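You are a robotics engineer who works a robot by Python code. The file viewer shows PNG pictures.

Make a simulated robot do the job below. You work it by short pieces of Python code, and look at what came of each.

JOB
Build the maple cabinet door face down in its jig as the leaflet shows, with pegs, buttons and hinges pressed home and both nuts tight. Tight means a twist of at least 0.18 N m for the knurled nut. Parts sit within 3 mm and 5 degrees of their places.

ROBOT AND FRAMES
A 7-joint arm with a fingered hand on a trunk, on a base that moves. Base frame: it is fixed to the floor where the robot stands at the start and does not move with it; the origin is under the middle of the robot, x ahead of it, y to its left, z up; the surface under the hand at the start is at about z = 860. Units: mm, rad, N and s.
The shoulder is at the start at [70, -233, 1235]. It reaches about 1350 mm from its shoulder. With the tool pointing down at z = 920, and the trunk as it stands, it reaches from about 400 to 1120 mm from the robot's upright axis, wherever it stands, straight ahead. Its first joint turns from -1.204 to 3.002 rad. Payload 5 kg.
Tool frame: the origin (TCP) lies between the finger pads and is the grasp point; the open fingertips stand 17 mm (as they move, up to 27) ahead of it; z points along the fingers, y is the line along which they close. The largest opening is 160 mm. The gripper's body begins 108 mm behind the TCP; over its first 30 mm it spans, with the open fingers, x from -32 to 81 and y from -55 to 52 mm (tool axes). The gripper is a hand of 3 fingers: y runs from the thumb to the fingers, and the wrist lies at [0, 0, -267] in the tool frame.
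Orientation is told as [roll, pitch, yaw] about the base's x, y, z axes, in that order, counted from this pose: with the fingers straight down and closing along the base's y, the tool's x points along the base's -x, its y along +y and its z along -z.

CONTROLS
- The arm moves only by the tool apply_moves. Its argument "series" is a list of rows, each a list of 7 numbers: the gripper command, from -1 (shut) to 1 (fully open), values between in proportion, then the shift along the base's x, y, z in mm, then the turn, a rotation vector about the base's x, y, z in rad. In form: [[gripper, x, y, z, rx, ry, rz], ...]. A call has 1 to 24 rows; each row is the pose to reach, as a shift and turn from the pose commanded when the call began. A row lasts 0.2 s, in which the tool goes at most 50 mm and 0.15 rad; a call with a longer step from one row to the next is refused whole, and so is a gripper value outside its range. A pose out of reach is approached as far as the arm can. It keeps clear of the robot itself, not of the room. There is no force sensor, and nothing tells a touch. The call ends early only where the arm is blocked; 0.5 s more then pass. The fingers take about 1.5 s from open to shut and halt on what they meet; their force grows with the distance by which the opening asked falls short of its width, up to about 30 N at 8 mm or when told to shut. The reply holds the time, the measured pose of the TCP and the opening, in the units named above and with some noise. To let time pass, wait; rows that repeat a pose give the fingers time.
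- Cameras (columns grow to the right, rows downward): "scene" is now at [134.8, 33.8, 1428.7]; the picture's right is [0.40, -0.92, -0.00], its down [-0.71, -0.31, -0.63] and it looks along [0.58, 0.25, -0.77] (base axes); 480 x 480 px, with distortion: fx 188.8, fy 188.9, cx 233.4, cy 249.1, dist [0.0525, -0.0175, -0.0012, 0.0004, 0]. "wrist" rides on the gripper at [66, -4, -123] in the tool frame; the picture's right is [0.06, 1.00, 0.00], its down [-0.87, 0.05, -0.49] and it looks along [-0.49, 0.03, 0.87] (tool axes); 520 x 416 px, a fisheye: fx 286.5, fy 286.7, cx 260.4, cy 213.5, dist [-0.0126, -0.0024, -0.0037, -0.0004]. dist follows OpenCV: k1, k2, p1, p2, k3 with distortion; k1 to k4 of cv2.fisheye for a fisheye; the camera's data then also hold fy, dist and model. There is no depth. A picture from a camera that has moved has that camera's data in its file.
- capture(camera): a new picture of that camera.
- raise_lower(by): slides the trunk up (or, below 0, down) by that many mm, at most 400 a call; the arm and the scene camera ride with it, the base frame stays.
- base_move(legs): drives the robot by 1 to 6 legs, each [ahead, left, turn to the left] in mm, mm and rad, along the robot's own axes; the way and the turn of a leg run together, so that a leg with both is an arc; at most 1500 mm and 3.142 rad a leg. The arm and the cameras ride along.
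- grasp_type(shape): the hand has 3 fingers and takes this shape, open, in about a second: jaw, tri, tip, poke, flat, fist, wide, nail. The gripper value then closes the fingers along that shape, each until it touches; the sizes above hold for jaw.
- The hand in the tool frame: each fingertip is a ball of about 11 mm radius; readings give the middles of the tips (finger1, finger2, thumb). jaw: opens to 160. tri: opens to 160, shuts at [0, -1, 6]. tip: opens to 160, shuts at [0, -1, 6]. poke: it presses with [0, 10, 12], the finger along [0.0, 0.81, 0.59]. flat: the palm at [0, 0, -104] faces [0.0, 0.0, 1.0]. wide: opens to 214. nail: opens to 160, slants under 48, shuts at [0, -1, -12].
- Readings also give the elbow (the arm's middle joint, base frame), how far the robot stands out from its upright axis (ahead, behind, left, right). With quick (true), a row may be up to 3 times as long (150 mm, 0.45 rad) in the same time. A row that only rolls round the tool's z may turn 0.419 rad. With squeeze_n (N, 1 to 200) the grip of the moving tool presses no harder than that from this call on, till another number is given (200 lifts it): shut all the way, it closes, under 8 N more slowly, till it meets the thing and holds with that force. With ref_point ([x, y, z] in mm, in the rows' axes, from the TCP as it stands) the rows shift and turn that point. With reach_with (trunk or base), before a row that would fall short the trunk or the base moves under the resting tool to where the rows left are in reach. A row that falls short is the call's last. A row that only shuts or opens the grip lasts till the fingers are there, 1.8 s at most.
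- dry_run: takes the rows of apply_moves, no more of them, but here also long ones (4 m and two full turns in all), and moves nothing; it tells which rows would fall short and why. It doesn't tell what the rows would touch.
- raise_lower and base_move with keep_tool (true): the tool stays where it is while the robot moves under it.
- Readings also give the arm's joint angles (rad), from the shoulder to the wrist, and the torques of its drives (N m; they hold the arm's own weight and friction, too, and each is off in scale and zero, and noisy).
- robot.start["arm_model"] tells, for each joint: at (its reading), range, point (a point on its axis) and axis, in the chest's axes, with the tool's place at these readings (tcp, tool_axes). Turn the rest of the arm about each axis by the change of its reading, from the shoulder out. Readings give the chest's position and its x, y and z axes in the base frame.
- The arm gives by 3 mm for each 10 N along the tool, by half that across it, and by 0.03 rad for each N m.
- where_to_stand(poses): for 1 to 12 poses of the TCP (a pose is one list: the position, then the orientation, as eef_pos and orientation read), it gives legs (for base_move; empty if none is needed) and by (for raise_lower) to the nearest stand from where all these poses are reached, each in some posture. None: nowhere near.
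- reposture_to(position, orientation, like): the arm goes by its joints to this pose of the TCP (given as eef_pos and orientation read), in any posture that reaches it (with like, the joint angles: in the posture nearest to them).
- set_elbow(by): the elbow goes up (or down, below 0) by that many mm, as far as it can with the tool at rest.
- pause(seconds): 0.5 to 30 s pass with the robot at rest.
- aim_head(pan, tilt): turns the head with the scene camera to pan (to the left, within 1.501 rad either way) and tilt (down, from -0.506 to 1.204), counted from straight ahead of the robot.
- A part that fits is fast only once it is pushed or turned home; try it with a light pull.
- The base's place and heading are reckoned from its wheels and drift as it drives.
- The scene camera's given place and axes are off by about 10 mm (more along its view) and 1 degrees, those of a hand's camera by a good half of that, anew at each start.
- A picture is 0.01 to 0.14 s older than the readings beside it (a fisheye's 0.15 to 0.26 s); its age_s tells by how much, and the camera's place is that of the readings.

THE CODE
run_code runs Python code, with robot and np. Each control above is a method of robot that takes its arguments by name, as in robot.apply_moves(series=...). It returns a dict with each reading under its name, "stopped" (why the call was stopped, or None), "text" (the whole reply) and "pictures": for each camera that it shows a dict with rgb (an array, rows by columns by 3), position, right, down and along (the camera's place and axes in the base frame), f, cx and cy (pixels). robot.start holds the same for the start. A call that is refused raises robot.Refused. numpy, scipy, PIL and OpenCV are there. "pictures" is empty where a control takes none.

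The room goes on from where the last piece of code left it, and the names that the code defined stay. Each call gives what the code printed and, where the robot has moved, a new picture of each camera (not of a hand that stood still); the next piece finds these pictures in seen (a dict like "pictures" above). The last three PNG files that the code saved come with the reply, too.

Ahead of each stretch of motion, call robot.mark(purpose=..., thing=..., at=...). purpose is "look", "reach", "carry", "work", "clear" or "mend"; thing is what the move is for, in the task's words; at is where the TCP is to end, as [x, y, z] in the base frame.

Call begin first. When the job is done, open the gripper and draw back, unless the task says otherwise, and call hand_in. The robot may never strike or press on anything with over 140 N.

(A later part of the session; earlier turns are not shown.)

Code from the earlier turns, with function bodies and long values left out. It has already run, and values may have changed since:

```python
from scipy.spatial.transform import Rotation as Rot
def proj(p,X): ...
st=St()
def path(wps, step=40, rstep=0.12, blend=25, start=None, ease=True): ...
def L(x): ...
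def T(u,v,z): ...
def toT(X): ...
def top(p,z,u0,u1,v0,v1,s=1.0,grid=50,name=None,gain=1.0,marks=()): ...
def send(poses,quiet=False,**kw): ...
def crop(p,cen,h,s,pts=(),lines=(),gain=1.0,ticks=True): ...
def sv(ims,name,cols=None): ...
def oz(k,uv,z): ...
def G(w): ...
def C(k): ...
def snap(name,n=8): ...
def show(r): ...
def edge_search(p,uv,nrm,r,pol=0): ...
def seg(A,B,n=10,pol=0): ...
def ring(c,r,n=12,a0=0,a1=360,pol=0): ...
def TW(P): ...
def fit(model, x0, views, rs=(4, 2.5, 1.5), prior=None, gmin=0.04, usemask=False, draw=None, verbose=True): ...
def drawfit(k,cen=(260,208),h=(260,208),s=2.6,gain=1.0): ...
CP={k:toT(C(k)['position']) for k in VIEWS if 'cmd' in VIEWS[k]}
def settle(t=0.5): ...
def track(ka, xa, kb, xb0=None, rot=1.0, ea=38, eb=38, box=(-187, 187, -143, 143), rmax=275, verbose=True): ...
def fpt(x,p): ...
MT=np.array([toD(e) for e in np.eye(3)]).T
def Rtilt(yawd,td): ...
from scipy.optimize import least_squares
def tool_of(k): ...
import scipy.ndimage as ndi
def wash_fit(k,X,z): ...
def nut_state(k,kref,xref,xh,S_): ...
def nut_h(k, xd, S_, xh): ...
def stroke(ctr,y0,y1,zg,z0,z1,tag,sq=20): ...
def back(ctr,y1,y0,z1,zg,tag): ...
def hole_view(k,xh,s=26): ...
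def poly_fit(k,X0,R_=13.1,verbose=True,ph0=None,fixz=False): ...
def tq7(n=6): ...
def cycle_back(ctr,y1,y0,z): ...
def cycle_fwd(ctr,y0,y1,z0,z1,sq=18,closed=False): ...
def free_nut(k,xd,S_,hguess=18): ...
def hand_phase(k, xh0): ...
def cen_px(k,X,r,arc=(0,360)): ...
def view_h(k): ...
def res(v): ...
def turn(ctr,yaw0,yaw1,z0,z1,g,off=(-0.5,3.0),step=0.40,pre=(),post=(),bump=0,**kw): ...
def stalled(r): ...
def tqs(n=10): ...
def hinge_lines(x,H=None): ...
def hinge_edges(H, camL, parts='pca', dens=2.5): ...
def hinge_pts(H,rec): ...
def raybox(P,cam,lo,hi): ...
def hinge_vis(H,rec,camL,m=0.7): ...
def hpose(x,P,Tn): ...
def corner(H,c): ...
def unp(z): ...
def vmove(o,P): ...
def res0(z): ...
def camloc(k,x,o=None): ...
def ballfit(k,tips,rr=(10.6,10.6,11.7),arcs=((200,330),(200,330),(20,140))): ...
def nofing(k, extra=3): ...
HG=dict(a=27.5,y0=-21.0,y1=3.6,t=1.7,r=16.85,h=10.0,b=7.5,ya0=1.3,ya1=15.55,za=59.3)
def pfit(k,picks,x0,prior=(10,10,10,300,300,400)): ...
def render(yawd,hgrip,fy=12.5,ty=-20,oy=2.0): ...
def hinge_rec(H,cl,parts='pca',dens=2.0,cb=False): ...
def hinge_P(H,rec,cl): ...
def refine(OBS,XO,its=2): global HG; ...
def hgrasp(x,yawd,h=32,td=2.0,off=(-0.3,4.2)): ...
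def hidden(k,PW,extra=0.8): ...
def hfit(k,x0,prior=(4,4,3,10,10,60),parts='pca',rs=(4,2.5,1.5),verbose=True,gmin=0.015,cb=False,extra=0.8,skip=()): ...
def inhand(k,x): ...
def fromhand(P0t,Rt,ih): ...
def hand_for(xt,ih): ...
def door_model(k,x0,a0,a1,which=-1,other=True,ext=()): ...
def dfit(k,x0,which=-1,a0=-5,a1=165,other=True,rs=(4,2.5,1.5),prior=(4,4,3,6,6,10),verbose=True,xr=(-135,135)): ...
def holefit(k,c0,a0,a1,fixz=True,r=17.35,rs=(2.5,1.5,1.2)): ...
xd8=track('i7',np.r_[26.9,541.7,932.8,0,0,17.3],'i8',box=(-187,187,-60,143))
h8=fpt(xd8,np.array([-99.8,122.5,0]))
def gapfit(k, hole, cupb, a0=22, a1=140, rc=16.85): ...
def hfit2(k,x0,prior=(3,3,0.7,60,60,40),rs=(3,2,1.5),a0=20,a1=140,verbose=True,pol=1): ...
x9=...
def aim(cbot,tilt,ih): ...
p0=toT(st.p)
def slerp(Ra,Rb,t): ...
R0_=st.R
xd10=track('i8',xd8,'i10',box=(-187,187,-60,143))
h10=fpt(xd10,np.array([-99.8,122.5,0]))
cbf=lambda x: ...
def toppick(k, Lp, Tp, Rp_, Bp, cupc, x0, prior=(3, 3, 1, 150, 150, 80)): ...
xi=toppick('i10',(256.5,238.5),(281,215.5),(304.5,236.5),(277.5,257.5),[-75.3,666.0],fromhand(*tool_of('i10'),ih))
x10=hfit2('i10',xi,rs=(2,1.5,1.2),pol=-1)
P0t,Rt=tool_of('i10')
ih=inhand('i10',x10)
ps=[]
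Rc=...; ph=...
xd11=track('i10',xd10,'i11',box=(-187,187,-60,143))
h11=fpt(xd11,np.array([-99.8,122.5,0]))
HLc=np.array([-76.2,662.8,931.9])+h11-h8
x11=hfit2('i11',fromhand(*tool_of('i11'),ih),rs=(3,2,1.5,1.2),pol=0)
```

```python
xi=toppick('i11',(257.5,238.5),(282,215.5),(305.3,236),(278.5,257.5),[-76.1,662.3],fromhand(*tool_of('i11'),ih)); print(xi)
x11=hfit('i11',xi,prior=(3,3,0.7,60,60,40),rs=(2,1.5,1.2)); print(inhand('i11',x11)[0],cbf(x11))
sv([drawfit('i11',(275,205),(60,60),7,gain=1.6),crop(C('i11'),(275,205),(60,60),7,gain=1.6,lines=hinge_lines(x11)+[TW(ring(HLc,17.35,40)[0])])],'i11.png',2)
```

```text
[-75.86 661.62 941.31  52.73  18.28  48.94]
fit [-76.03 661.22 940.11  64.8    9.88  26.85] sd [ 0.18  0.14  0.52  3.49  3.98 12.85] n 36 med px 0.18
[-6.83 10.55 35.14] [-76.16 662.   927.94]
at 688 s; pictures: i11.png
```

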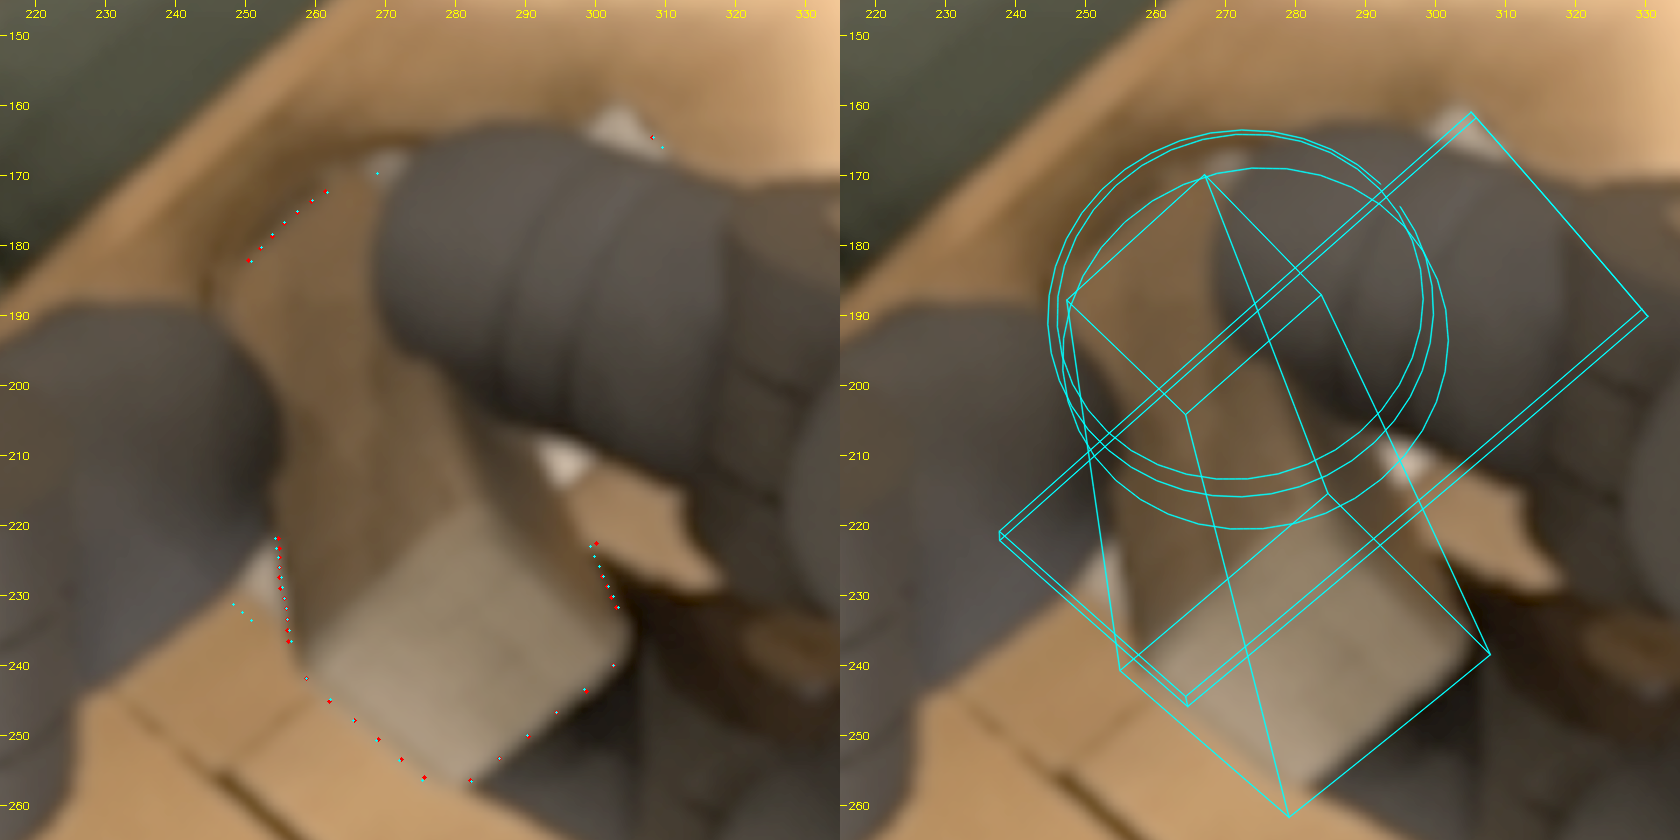

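```python
def hfit3(k,Lp,Tp,Rp_,Bp,pc,x0,prior=(3,3,0.7,150,150,80),rs=(1.5,1.2),ct=(35,62)):
    d=HG['rr']*0.45; z=HG['za']-0.9
    P=np.array([[-HG['b']+d,HG['ya1']-d,z],[HG['b']-d,HG['ya1']-d,z],[HG['b']-d,HG['ya0']+d,z],[-HG['b']+d,HG['ya0']+d,z],[HG['a']-.3,HG['y1']-.3,-0.3]]); U=np.array([Lp,Tp,Rp_,Bp,pc]); x0=np.array(x0,float)
    xi=least_squares(lambda x:np.r_[((proj(C(k),TW(hpose(x,P,P)[0]))-U)/0.7).ravel(),(x-x0)/prior],x0,x_scale='jac').x; print('start',xi.round(1))
    cl=camloc(k,xi); rec=[q for q in hinge_rec(HG,cl,'pa',dens=0.8) if not(q[0]=='av' and q[1]<0.3)]+[('ct',np.radians(a),{}) for a in np.arange(ct[0],ct[1],3)]
    P0,T0=hinge_P(HG,rec,cl); keep=~hidden(k,hpose(xi,P0,T0)[0],0.3); P0=P0[keep];T0=T0[keep]
    def m(x,kk):
        A,B=hpose(x,P0,T0); return A,B,np.zeros(len(A))
    return fit(m,np.r_[xi[:2],x0[2],xi[3:]] if abs(xi[2]-x0[2])<.5 else xi,[k],rs=rs,prior=(2,2,0.5,40,40,30),gmin=0.015)
x11=hfit3('i11',(257.5,238.5),(282,215.5),(305.3,236),(278.5,257.5),(303.2,160),fromhand(*tool_of('i11'),ih)); print(inhand('i11',x11)[0],cbf(x11))
sv([drawfit('i11',(275,205),(60,60),7,gain=1.6),crop(C('i11'),(275,205),(60,60),7,gain=1.6,lines=hinge_lines(x11)+[TW(ring(HLc,17.35,40)[0])])],'i11.png',2)
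```

```text
start [-76.1 662.5 940.7  70.7  21.   52.9]
fit [-76.37 663.18 940.   101.    15.47  18.78] sd [0.1  0.21 0.36 3.21 2.52 7.58] n 50 med px 0.16
[-5.68  8.92 35.32] [-76.57 664.41 927.87]
at 688 s; pictures: i11.png
```

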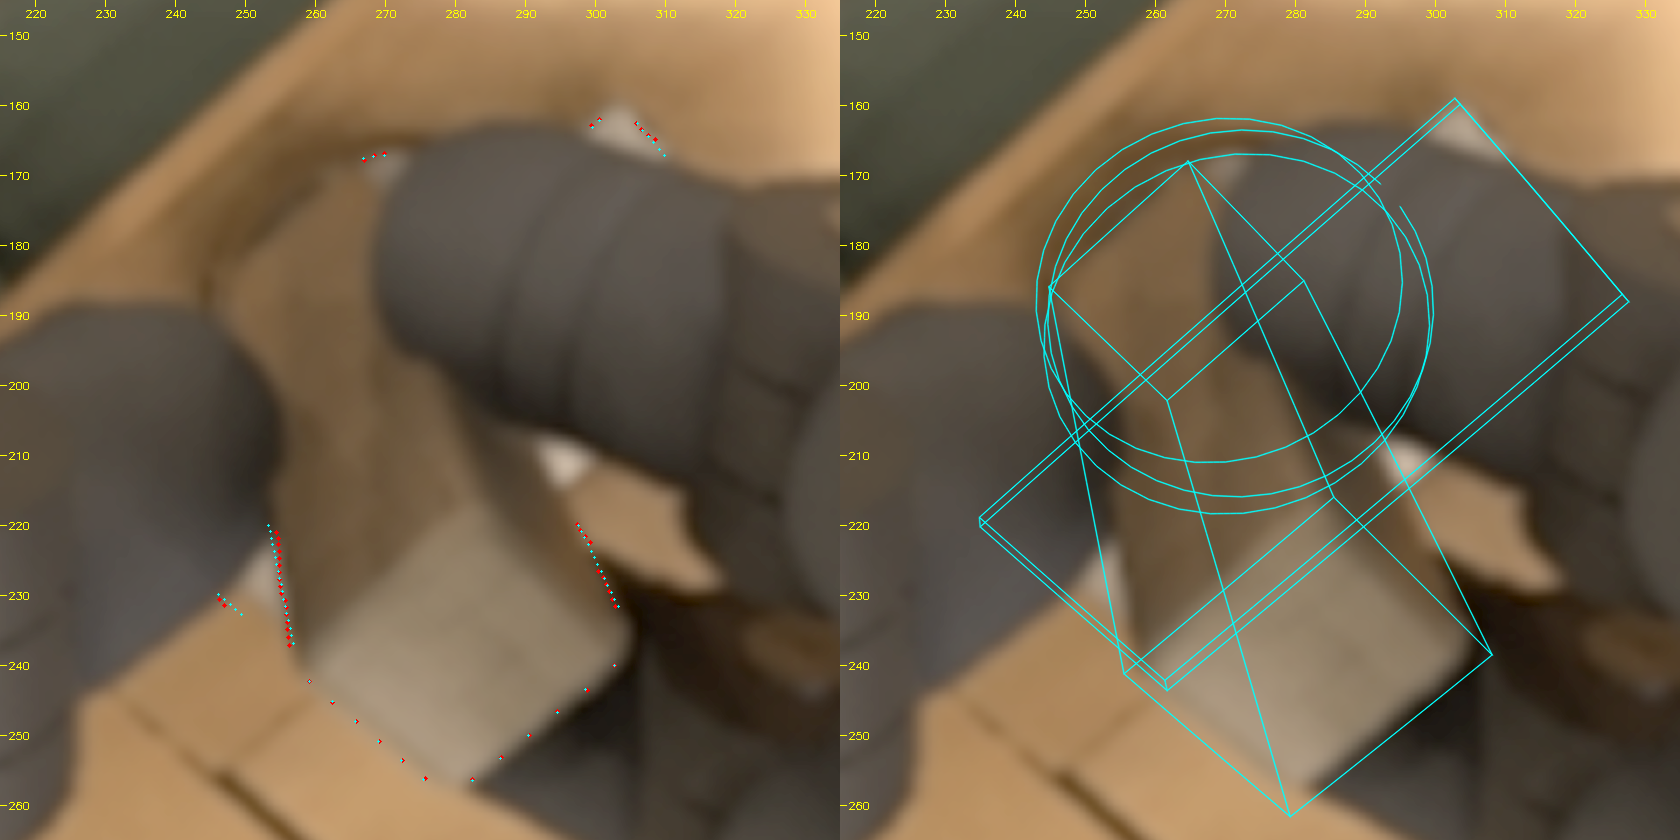

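```python
ih=inhand('i11',x11); c11=cbf(x11); ps=[]
for dv,dz,tl in ((-0.2,-0.8,85),(-0.4,-1.8,62),(-0.5,-2.8,40),(-0.5,-3.8,22),(-0.4,-4.8,12)):
    ph,Rc=aim(c11+[0.1,dv,dz],[tl,15*tl/100,18],ih); ps.append((T(*ph),Rc,-1)); print(ph.round(1))
send(ps,squeeze_n=25,quiet=True); show(settle()); snap('i12',12); CP['i12']=toT(C('i12')['position'])
xd12=track('i8',xd8,'i12',box=(-187,187,-60,143)); h12=fpt(xd12,np.array([-99.8,122.5,0])); HLc=np.array([-76.2,662.8,931.9])+h12-h8; print(HLc)
xp=fromhand(*tool_of('i12'),ih); print(xp)
sv([crop(C('i12'),(275,205),(60,60),7,gain=1.6),crop(C('i12'),(275,205),(60,60),7,gain=1.6,lines=hinge_lines(xp)+[TW(ring(HLc,17.35,40)[0])])],'i12.png',2)
```

```text
[-82.2 672.3 974.5]
[-82.4 673.1 973.2]
[-82.6 674.1 972. ]
[-82.7 674.9 970.8]
[-82.8 675.5 969.7]
t 689.4 cmd [-82.79 675.49 969.68] read-cmd [-3.7  1.1  4.2] fk-cmd [-2.4 -3.9 29.3] rot [6. 0. 3.] w 9.9 elb 115.0 q [ 2.33 -0.07 -2.08  1.53 -1.2   0.76 -1.29] tq [41.79, 10.22, 11.89, -5.86, -0.65, 1.68, 0.23]
i12 cam-cmd [-3.91  0.19  3.03] read-cmd [-3.66  1.05  4.22] fk-cmd [-2.38 -3.91 29.27] tips [[14.8, 13.9, 5.9], [-15.0, 13.3, 4.7], [0.0, -11.7, 3.4]] w 9.9
track [ 26.11 541.16 928.91   1.17   1.14  17.85] n 45935 med 0.32 rms 4.88
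[-76.38 661.8  929.21]
[-76.44 663.87 935.26  12.     1.8   18.  ]
at 689 s; pictures: scene, wrist, i12.png
```

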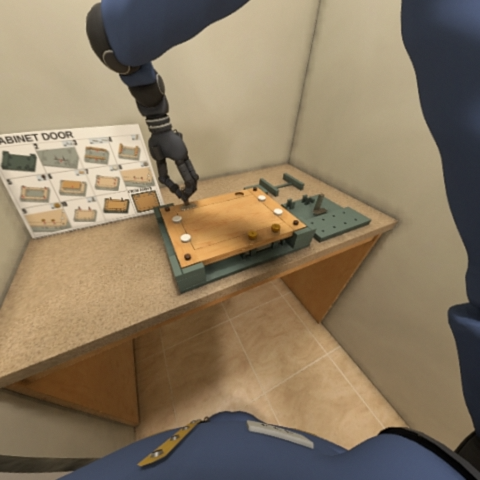

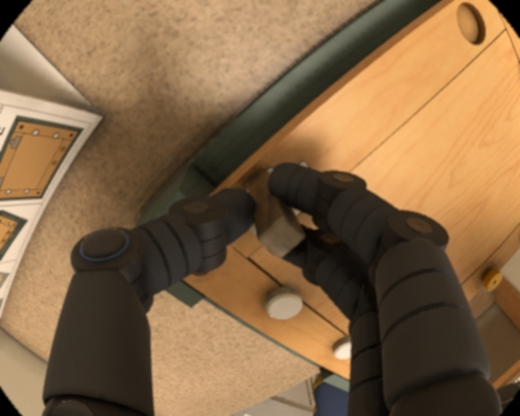

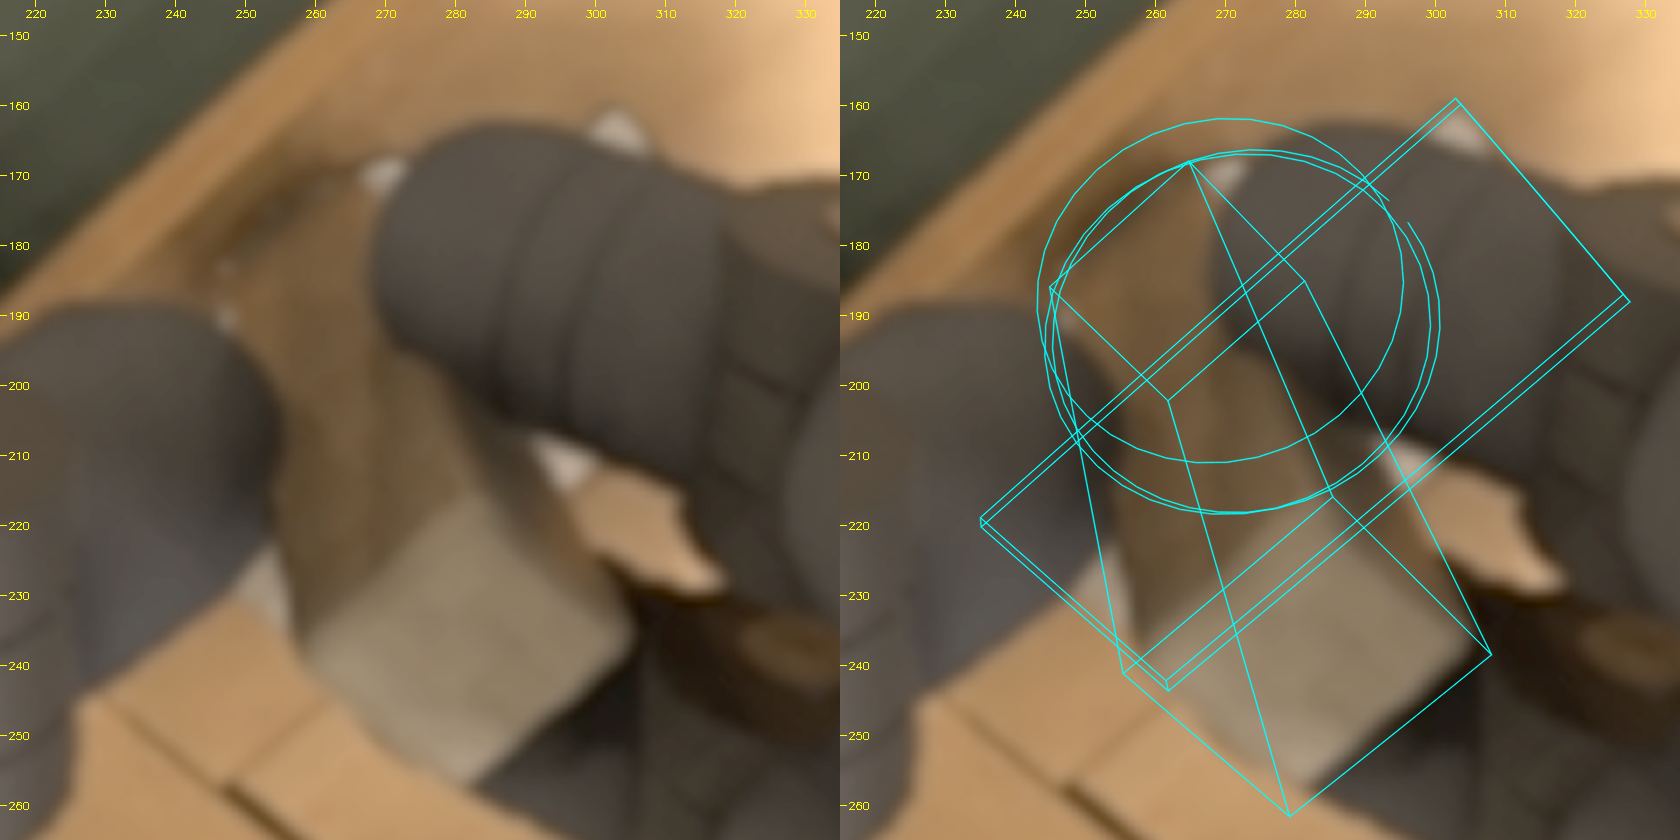

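```python
x12=hfit3('i12',(257.5,238.3),(282.3,215),(305.6,235.5),(279,257.5),(302.7,160.4),xp); print(inhand('i12',x12)[0],cbf(x12))
im=top(C('i12'),929.2+6.1+59.5,-100,-50,645,695,s=14,grid=10,gain=1.6)
sv([drawfit('i12',(275,205),(60,60),7,gain=1.6),crop(C('i12'),(275,205),(60,60),7,gain=1.6,lines=hinge_lines(x12)+[TW(ring(HLc,17.35,40)[0])]),im],'i12.png',3)
```

```text
start [-76.6 663.3 936.2 -17.9  19.6  51.1]
fit [-76.79 663.08 935.3   -3.91  13.81  32.13] sd [0.09 0.2  0.31 3.33 2.13 7.93] n 45 med px 0.17
[-6.49  9.23 35.28] [-76.96 663.03 923.1 ]
at 689 s; pictures: none, as the robot has not moved
```

View /workdir/runs/start0/i12.png

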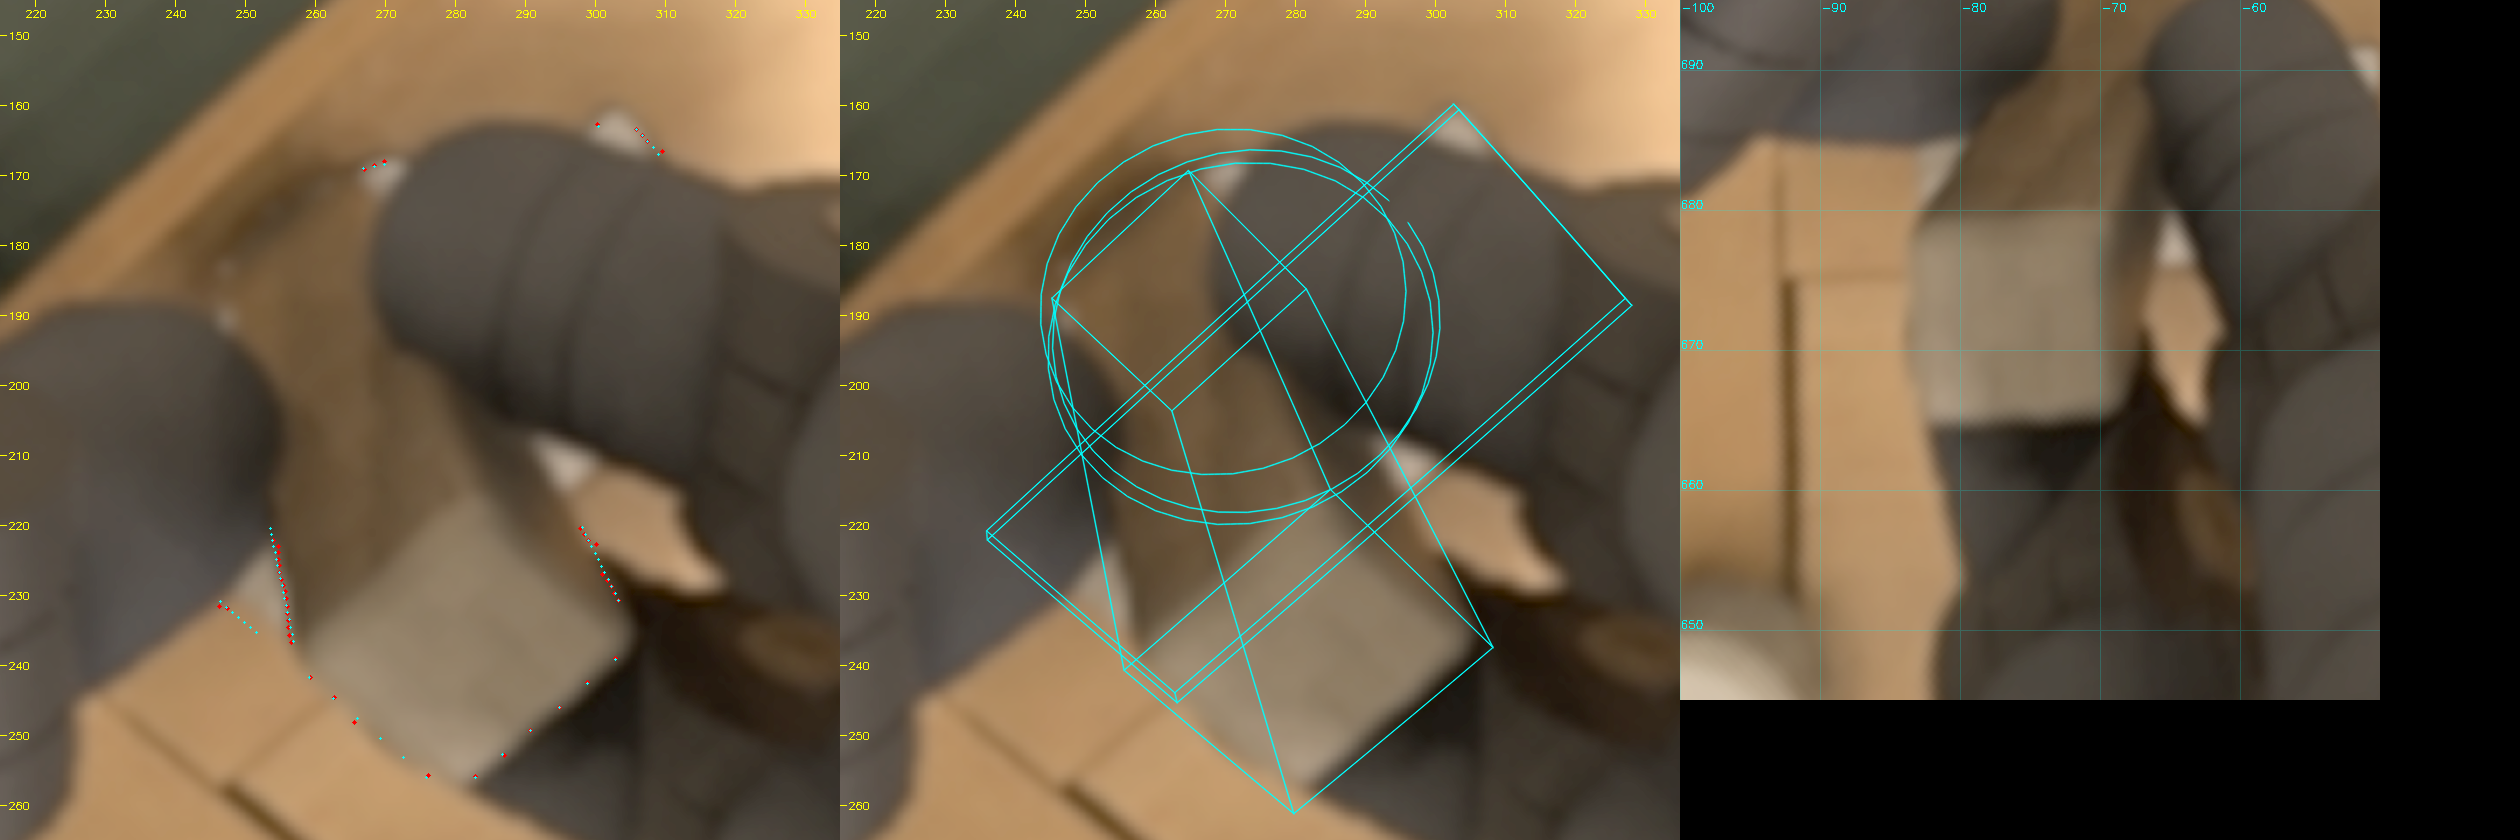

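```python
ih=inhand('i12',x12); c12=cbf(x12); ps=[]
for dz in (-2,-4.5,-7):
    ph,Rc=aim(c12+[0.2,0.2,dz],[0,5,22],ih); ps.append((T(*ph),Rc,-1))
send(ps,squeeze_n=25,quiet=True); show(settle()); snap('i13',12); CP['i13']=toT(C('i13')['position'])
xd13=track('i12',xd12,'i13',box=(-187,187,-60,143)); h13=fpt(xd13,np.array([-99.8,122.5,0])); HLc=np.array([-76.2,662.8,931.9])+h13-h8; print(HLc)
xp=fromhand(*tool_of('i13'),ih); print(xp)
sv([crop(C('i13'),(275,205),(60,60),7,gain=1.6),crop(C('i13'),(275,205),(60,60),7,gain=1.6,lines=hinge_lines(xp)+[TW(ring(HLc,17.35,40)[0])])],'i13.png',2)
```

```text
t 690.6 cmd [-82.17 675.33 962.37] read-cmd [-4.   2.8  9.9] fk-cmd [-3.  -2.1 35.1] rot [-0.  5.  9.] w 10.2 elb 112.0 q [ 2.33 -0.07 -2.08  1.52 -1.2   0.76 -1.29] tq [32.23, 7.3, 7.09, -2.5, -0.46, 1.63, 0.24]
i13 cam-cmd [-4.09  1.51  8.58] read-cmd [-4.02  2.81  9.93] fk-cmd [-2.99 -2.14 35.06] tips [[14.8, 13.9, 5.9], [-15.0, 13.3, 4.7], [0.0, -11.7, 3.4]] w 10.2
track [ 26.81 540.81 922.63  -1.86   1.34  19.52] n 47015 med 0.26 rms 5.76
[-75.88 661.28 922.58]
[-76. 663. 928.   0.   5.  22.]
at 691 s; pictures: scene, wrist, i13.png
```

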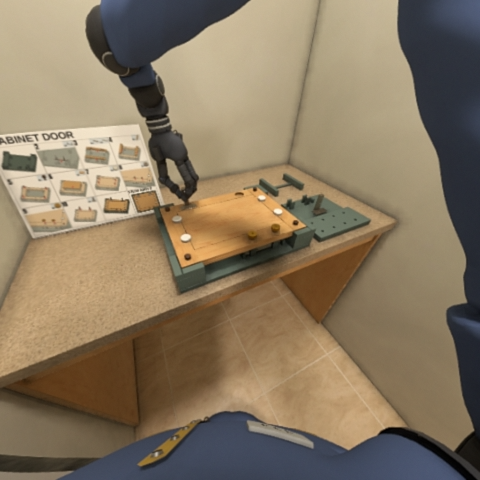

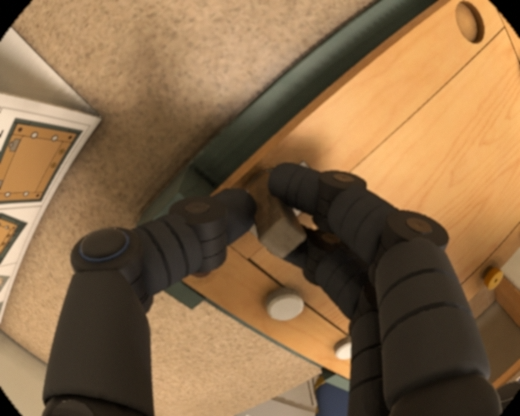

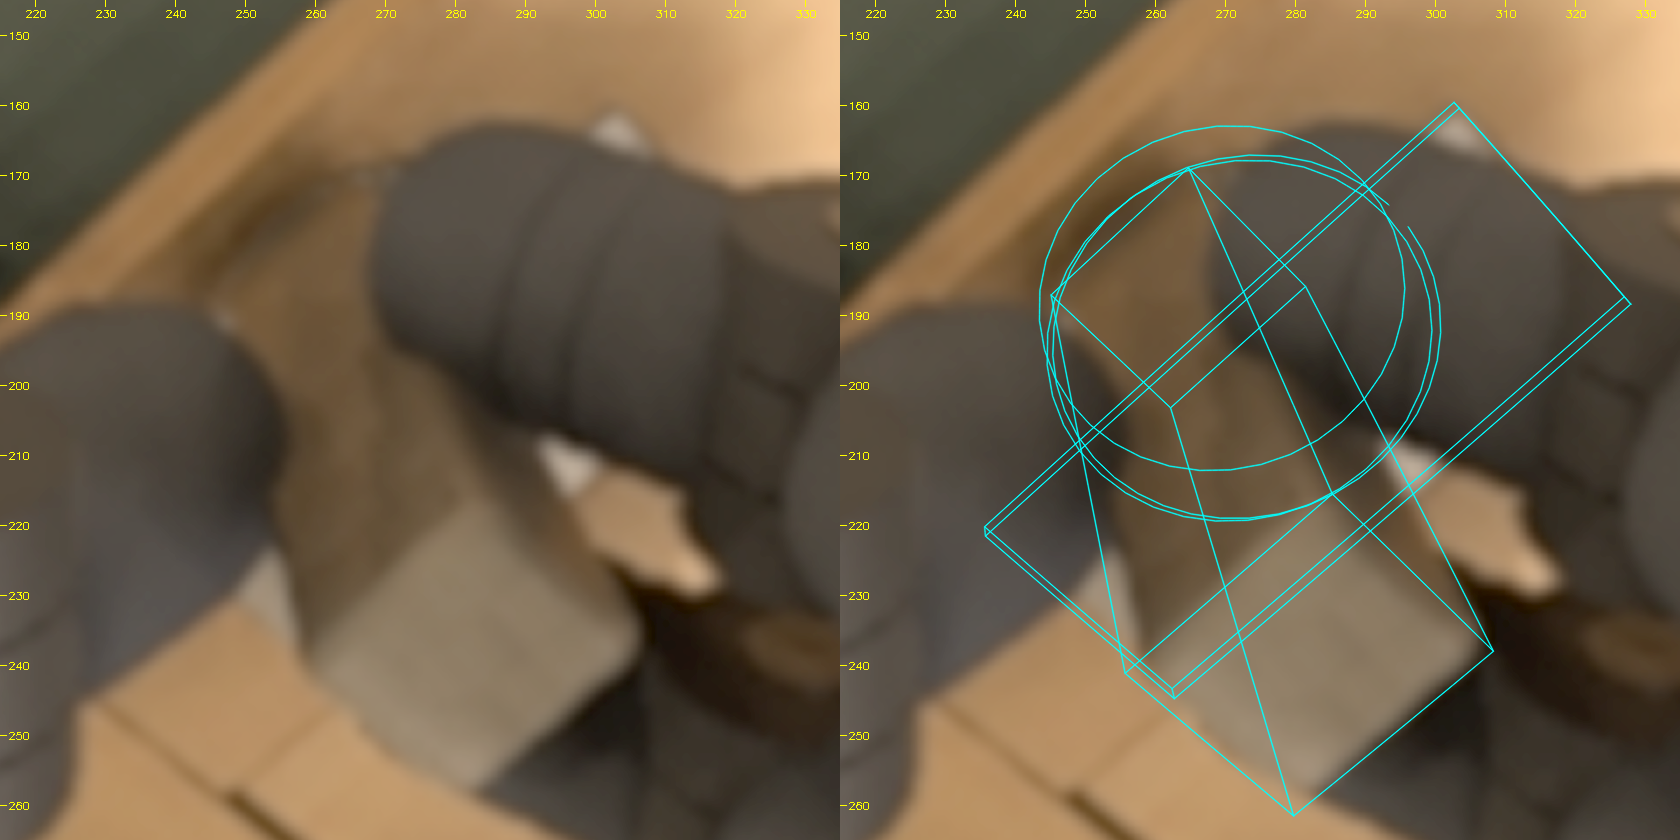

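```python
p0=toT(st.p); R0_=st.R
Rp2=Rtilt(136,8)
robot.mark(purpose='clear',thing='first hinge',at=L(T(p0[0],p0[1]-2,1000)))
send([(T(*(p0+[0,0,8])),R0_,-1),(T(*(p0+[0,-1,10])),R0_,G(24)),(T(*(p0+[0,-2,14])),R0_,G(40)),(T(*(p0+[1,-3,26])),slerp(R0_,Rp2,0.5),G(44)),(T(*(p0+[3,-5,38])),Rp2,G(44))],squeeze_n=200,quiet=True); show(settle()); snap('i14',12); CP['i14']=toT(C('i14')['position'])
xd14=track('i7',np.r_[26.9,541.7,932.8,0,0,17.3],'i14',box=(-187,187,-60,143)); h14=fpt(xd14,np.array([-99.8,122.5,0])); HLc=np.array([-76.2,662.8,931.9])+h14-h8; print(HLc)
x0=np.r_[HLc+[0,0.5,5],0,0,25]
x14=hfit('i14',x0,prior=(3,3,4,20,20,40),rs=(4,2.5,1.5,1.2)); print('plate above wood',x14[2]-HLc[2])
uv=proj(C('i14'),T(*(HLc+[0,0,20])))
sv([drawfit('i14',uv,(60,60),7,gain=1.6),crop(C('i14'),uv,(60,60),7,gain=1.6)],'i14.png',2)
```

```text
t 692.7 cmd [ -79.17  670.33 1000.37] read-cmd [-3.5 -0.4  1.2] fk-cmd [-2.3 -5.  26.2] rot [2. 2. 4.] w 44.9 elb 101.0 q [ 2.36 -0.09 -2.1   1.47 -1.25  0.88 -1.39] tq [45.2, 14.34, 11.59, -10.98, -0.4, 0.19, 0.23]
i14 cam-cmd [-3.7   1.11  0.12] read-cmd [-3.47 -0.45  1.23] fk-cmd [-2.3  -5.02 26.2 ] tips [[15.6, 33.4, 6.0], [-14.4, 32.6, 5.7], [-0.1, -34.1, 5.7]] w 44.9
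track [ 26.57 541.37 931.04  -2.93   2.58  20.  ] n 50836 med 0.32 rms 3.48
[-76.18 661.79 930.98]
fit [-76.55 662.02 934.68   4.76   2.02  60.82] sd [0.06 0.11 0.25 1.57 1.45 3.12] n 160 med px 0.26
plate above wood 3.6976238566963957
at 693 s; pictures: scene, wrist, i14.png
```

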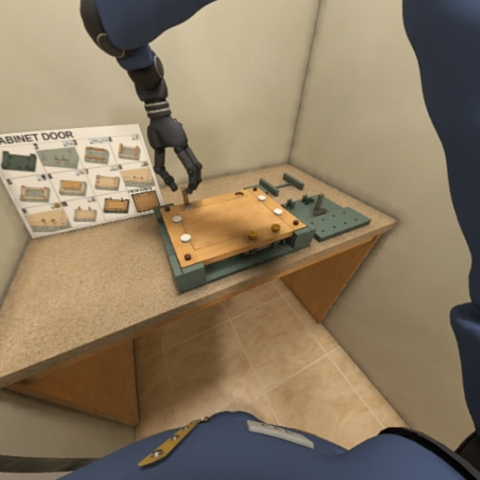

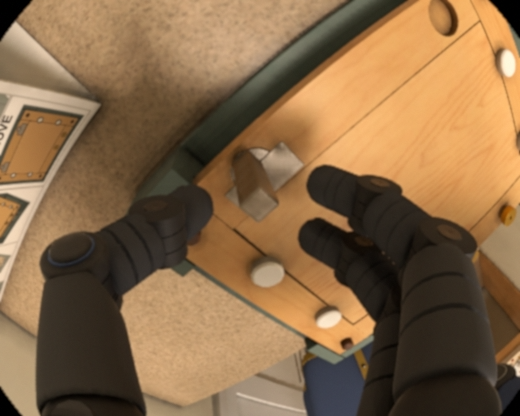

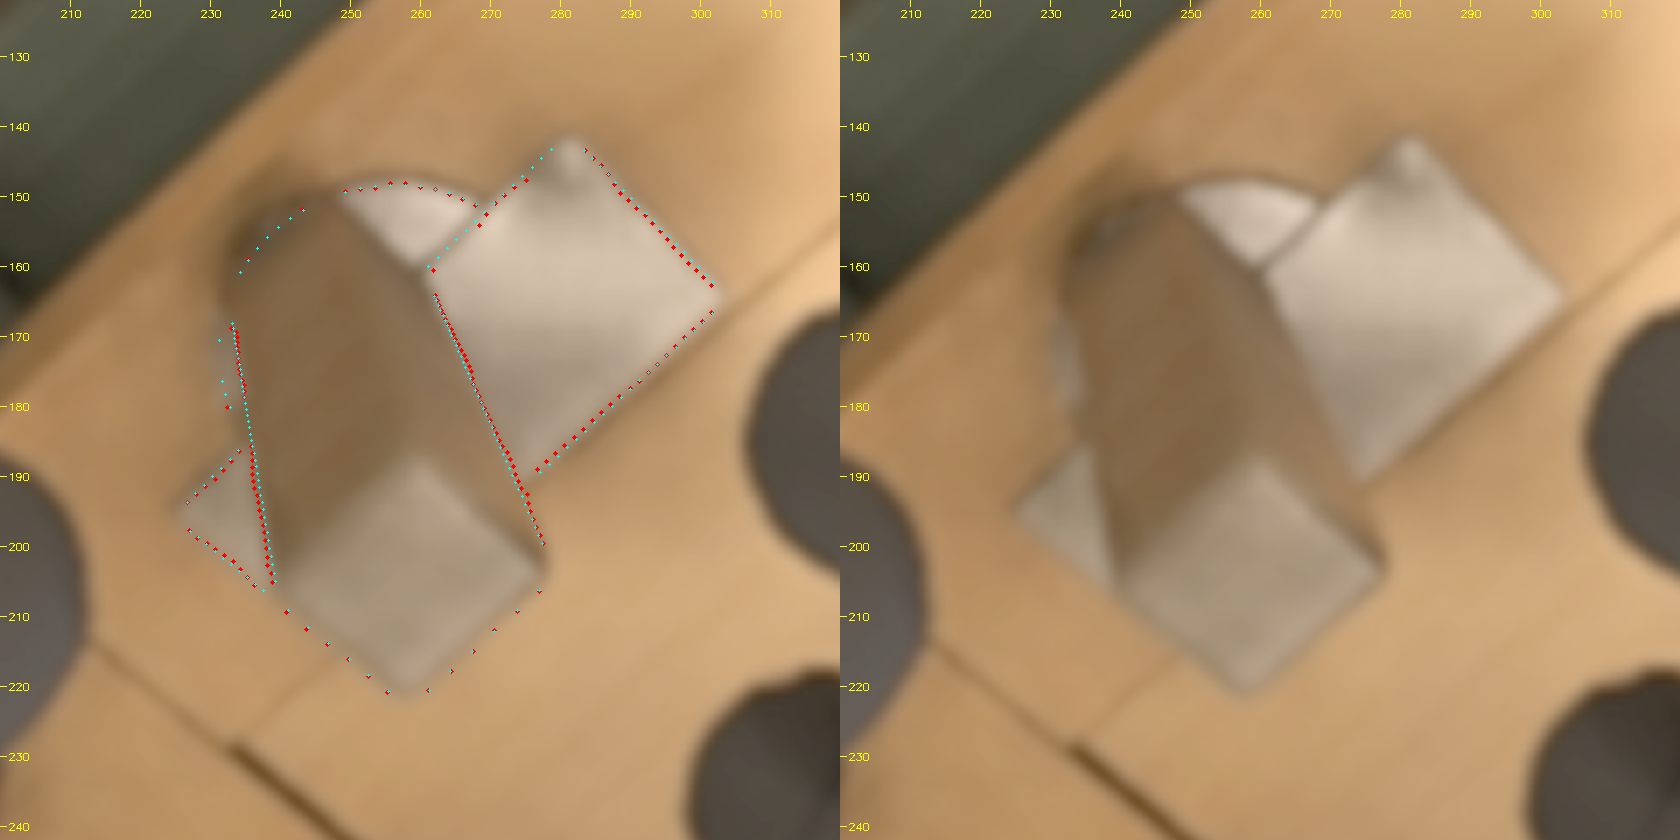

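```python
im=top(C('i14'),x14[2],-115,5,630,695,s=12,grid=10,gain=1.3)
sv([im],'i14t.png',1)
def line_angle(k,A,B,z,dark=False,r=2.0):
    p=C(k); P,Tn,_=seg((A[0],A[1],z),(B[0],B[1],z),40); uv=proj(p,TW(P)); t=proj(p,TW(P+.5*Tn))-uv; t/=np.linalg.norm(t,axis=1)[:,None]; n=np.c_[-t[:,1],t[:,0]]
    if dark:
        im=p['rgb'].astype(float).sum(2); s=np.arange(-r,r+.01,.1); m=np.array([u+nn*s[ndi.map_coordinates(im,(u[None]+s[:,None]*nn).T[::-1],order=3).argmin()] for u,nn in zip(uv,n)]); ok=np.ones(len(m),bool)
    else:
        m,g=edge_search(p,uv,n,r,0); ok=g>.02
    X=np.array([oz(k,q,z) for q in m[ok]]); d=np.array(B,float)-A
    if abs(d[0])>abs(d[1]): c=np.polyfit(X[:,0],X[:,1],1); return round(c[0]*1e3,1),np.std(np.polyval(c,X[:,0])-X[:,1]).round(2)
    c=np.polyfit(X[:,1],X[:,0],1); return round(-c[0]*1e3,1),np.std(np.polyval(c,X[:,1])-X[:,0]).round(2)
f=lambda a,b:hpose(x14,np.array([[a,b,0.]]),np.zeros((1,3)))[0][0][:2]
print('plate near',line_angle('i14',f(-2,-21),f(25,-21),x14[2]),'end',line_angle('i14',f(27.6,-19),f(27.6,2),x14[2]))
g=lambda a,b:fpt(xd14,np.array([a,b,0.]))[:2]
print('joint',line_angle('i14',g(-65,100.4),g(60,100.4),931,dark=True))
print('corner line',oz('i14',(224.3,195.3),x14[2]),oz('i14',(281.5,141.2),x14[2]))
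```

```text
plate near (np.float64(74.1), np.float64(0.49)) end (np.float64(38.5), np.float64(0.12))
joint (np.float64(18.1), np.float64(0.05))
corner line [-104.11  664.53  934.68] [-49.08 667.2  934.68]
at 693 s; pictures: i14t.png
```

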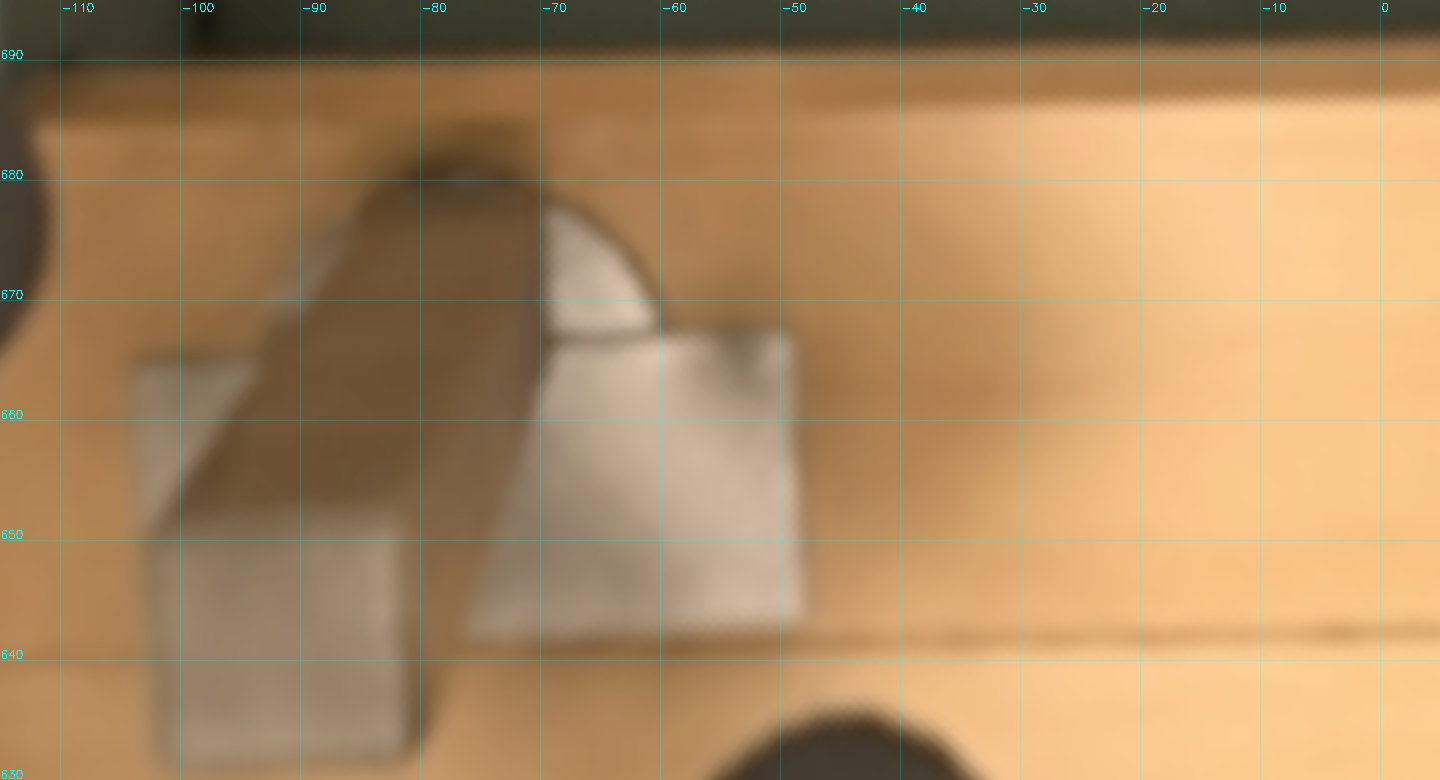

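```python
Rp3=Rtilt(136,0); wv=56
topc=hpose(x14,np.array([[0,7.3,59.9]]),np.zeros((1,3)))[0][0]; print(topc)
def thumbtcp(X,R,w): return np.array(X)+[0,0,11.7]-MT@R@np.array([0,-(w/2+11.7),5.6])
Pt=thumbtcp(topc,Rp3,wv); p0=toT(st.p); print(Pt)
robot.mark(purpose='work',thing='first hinge',at=L(T(*(Pt-[0,0,12]))))
ps=path([(T(*(p0*0.8+Pt*0.2))*[1,1,0]+[0,0,Pt[2]+6],Rp3,G(wv)),(T(*(Pt+[0,0,7])),Rp3,G(wv)),(T(*(Pt+[0,0,2.5])),Rp3,G(wv))],step=18,blend=4)
send(ps,squeeze_n=200,quiet=True); show(settle()); snap('i15',12); CP['i15']=toT(C('i15')['position'])
xd15=track('i14',xd14,'i15',box=(-187,187,-60,143)); h15=fpt(xd15,np.array([-99.8,122.5,0])); HLc=np.array([-76.2,662.8,931.9])+h15-h8; print(HLc)
x15=hfit('i15',np.r_[x14[:3]+h15-h14,x14[3:5],50],prior=(3,3,4,5,5,20),rs=(3,2,1.5,1.2)); print('plate above wood',x15[2]-HLc[2])
P0t,Rt=tool_of('i15'); th=P0t+Rt@np.array(st.last['fingertips'][2]); print('thumb over top',th-hpose(x15,np.array([[0,7.3,59.9]]),np.zeros((1,3)))[0][0])
uv=proj(C('i15'),T(*(HLc+[0,0,20])))
sv([drawfit('i15',uv,(60,60),7,gain=1.6),crop(C('i15'),uv,(60,60),7,gain=1.6)],'i15.png',2)
```

```text
[-76.86 669.03 994.61]
[ -48.3   641.45 1011.91]
t 694.6 cmd [ -48.3   641.45 1014.41] read-cmd [-2.4  1.6 -0.6] fk-cmd [-2.9 -3.3 26.8] rot [-1.  1.  4.] w 56.5 elb 196.0 q [ 2.37  0.1  -2.02  1.64 -1.16  0.76 -1.28] tq [44.93, 8.34, 14.03, -10.24, -0.08, 0.18, 0.19]
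i15 cam-cmd [-3.62  1.45 -0.8 ] read-cmd [-2.38  1.6  -0.61] fk-cmd [-2.94 -3.28 26.84] tips [[14.4, 38.1, 5.6], [-15.1, 39.1, 6.4], [0.0, -40.3, 4.6]] w 56.5
track [ 25.81 541.04 931.2   -5.03   2.75  19.59] n 53314 med 0.64 rms 4.79
[-76.89 661.5  930.91]
fit [-77.22 661.83 935.72   3.46  -2.56  32.59] sd [0.14 0.08 0.4  2.32 4.96 2.33] n 137 med px 0.13
plate above wood 4.812306931091143
thumb over top [ 0.31  0.53 14.17]
at 695 s; pictures: scene, wrist, i15.png
```

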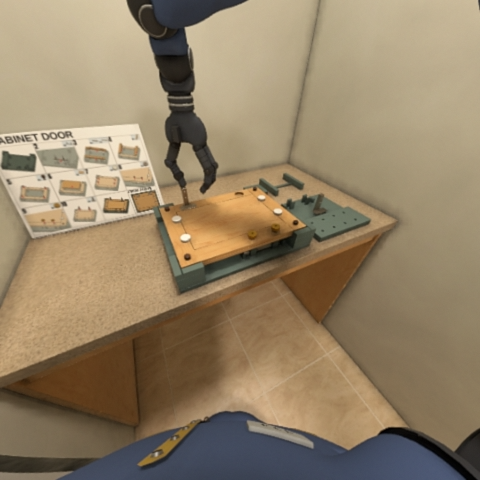

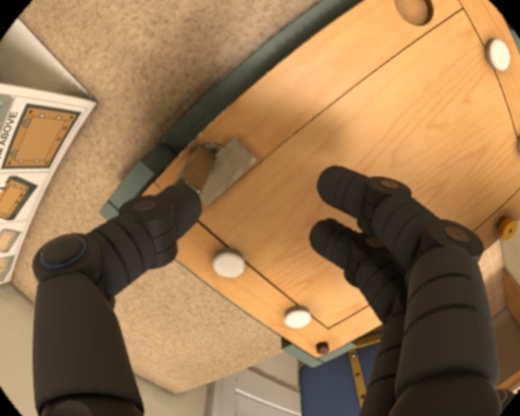

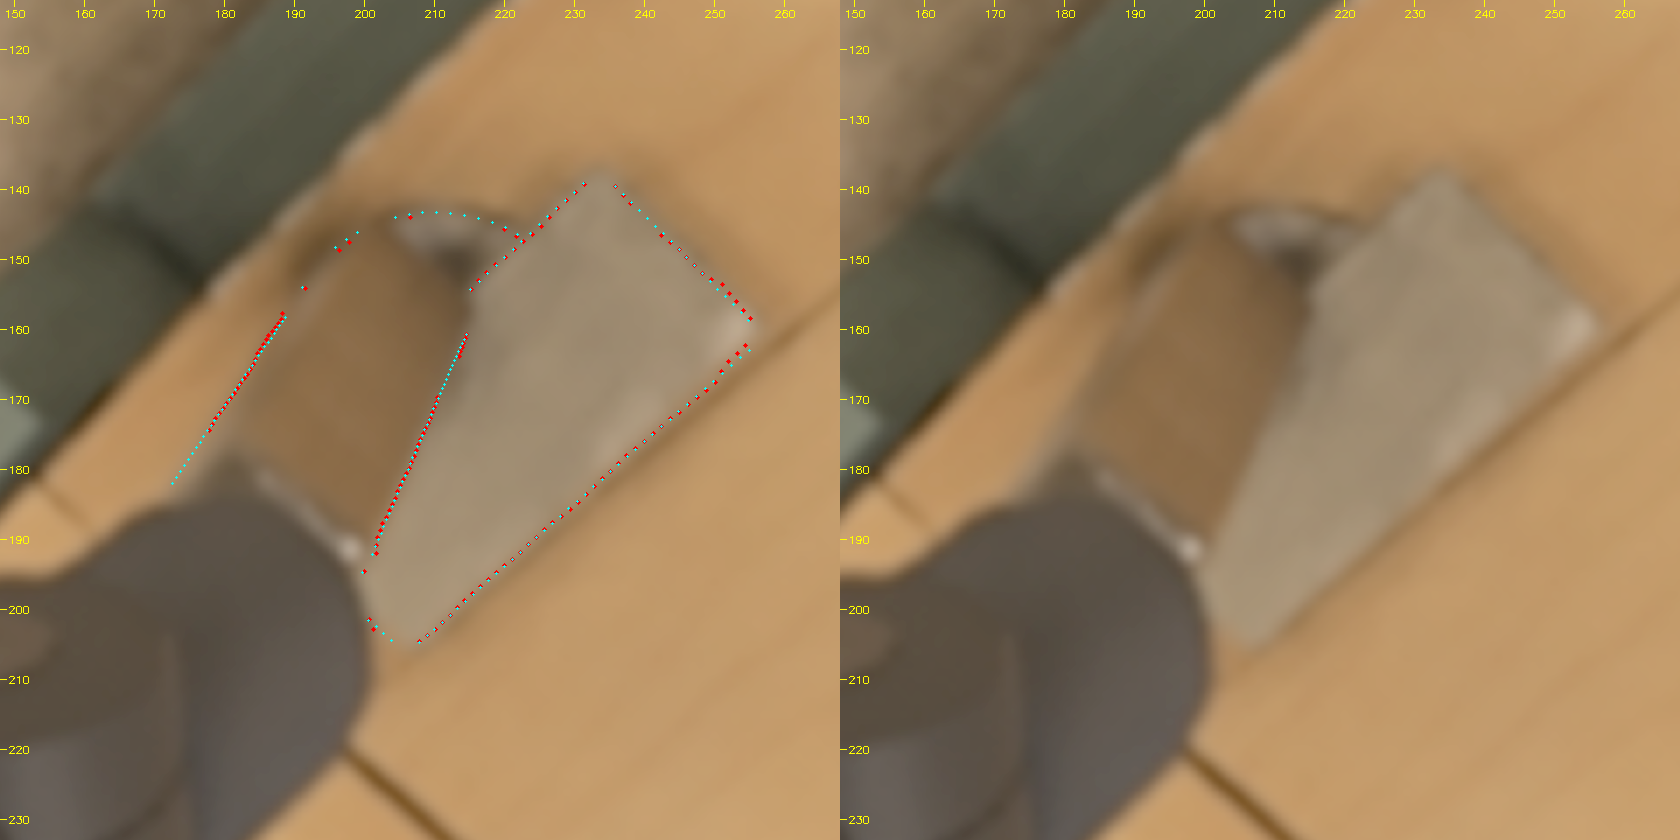

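```python
p0=toT(st.p)
send([(T(*(p0-[0,0,d])),Rp3,G(wv)) for d in (3,8,13,17)],squeeze_n=200,quiet=True); show(settle()); snap('i16',12); CP['i16']=toT(C('i16')['position'])
xd16=track('i15',xd15,'i16',xb0=xd15-[0,0,11,0,0,0],box=(-187,187,-60,143)); h16=fpt(xd16,np.array([-99.8,122.5,0])); HLc=np.array([-76.2,662.8,931.9])+h16-h8; print(HLc)
x16=hfit('i16',np.r_[x15[:3]+h16-h15-[0,0,1],x15[3:]],prior=(3,3,4,5,5,20),rs=(3,2,1.5,1.2)); print('plate above wood',x16[2]-HLc[2], 'lateral',x16[:2]-HLc[:2], 'before',x15[:2]-(np.array([-76.2,662.8,931.9])+h15-h8)[:2])
P0t,Rt=tool_of('i16'); th=P0t+Rt@np.array(st.last['fingertips'][2]); print('thumb over top',th-hpose(x16,np.array([[0,7.3,59.9]]),np.zeros((1,3)))[0][0])
a=top(C('i15'),fpt(xd15,np.array([-99.8,122.5,0]))[2],h15[0]-40,h15[0]+45,h15[1]-40,h15[1]+30,s=10,grid=0,gain=1.4)
b=top(C('i16'),h16[2],h16[0]-40,h16[0]+45,h16[1]-40,h16[1]+30,s=10,grid=0,gain=1.4)
sv([a,b],'i16.png',2)
```

```text
t 696.2 cmd [-48.3  641.45 997.41] read-cmd [-1.4  1.  15.1] fk-cmd [-2.7 -1.  37.8] rot [35. 33.  1.] w 55.0 elb 213.0 q [ 2.35  0.14 -2.    1.67 -1.13  0.72 -1.25] tq [23.33, -1.26, 2.62, 0.74, -1.1, 0.61, 0.19]
i16 cam-cmd [-3.71  1.5  14.59] read-cmd [-1.41  1.05 15.09] fk-cmd [-2.65 -1.02 37.83] tips [[14.4, 38.1, 5.6], [-15.1, 39.1, 6.4], [-0.3, -38.3, 4.4]] w 55.0
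track [ 26.49 540.55 918.09  -2.59   4.95  19.32] n 56037 med 0.37 rms 5.64
[-76.17 661.04 918.31]
fit [-76.64 661.17 922.27   4.63 -12.95  37.39] sd [0.16 0.09 0.48 3.06 6.98 2.34] n 136 med px 0.13
plate above wood 3.9556758774792797 lateral [-0.47  0.13] before [-0.33  0.33]
thumb over top [ 1.62 -0.34 10.82]
at 696 s; pictures: scene, wrist, i16.png
```

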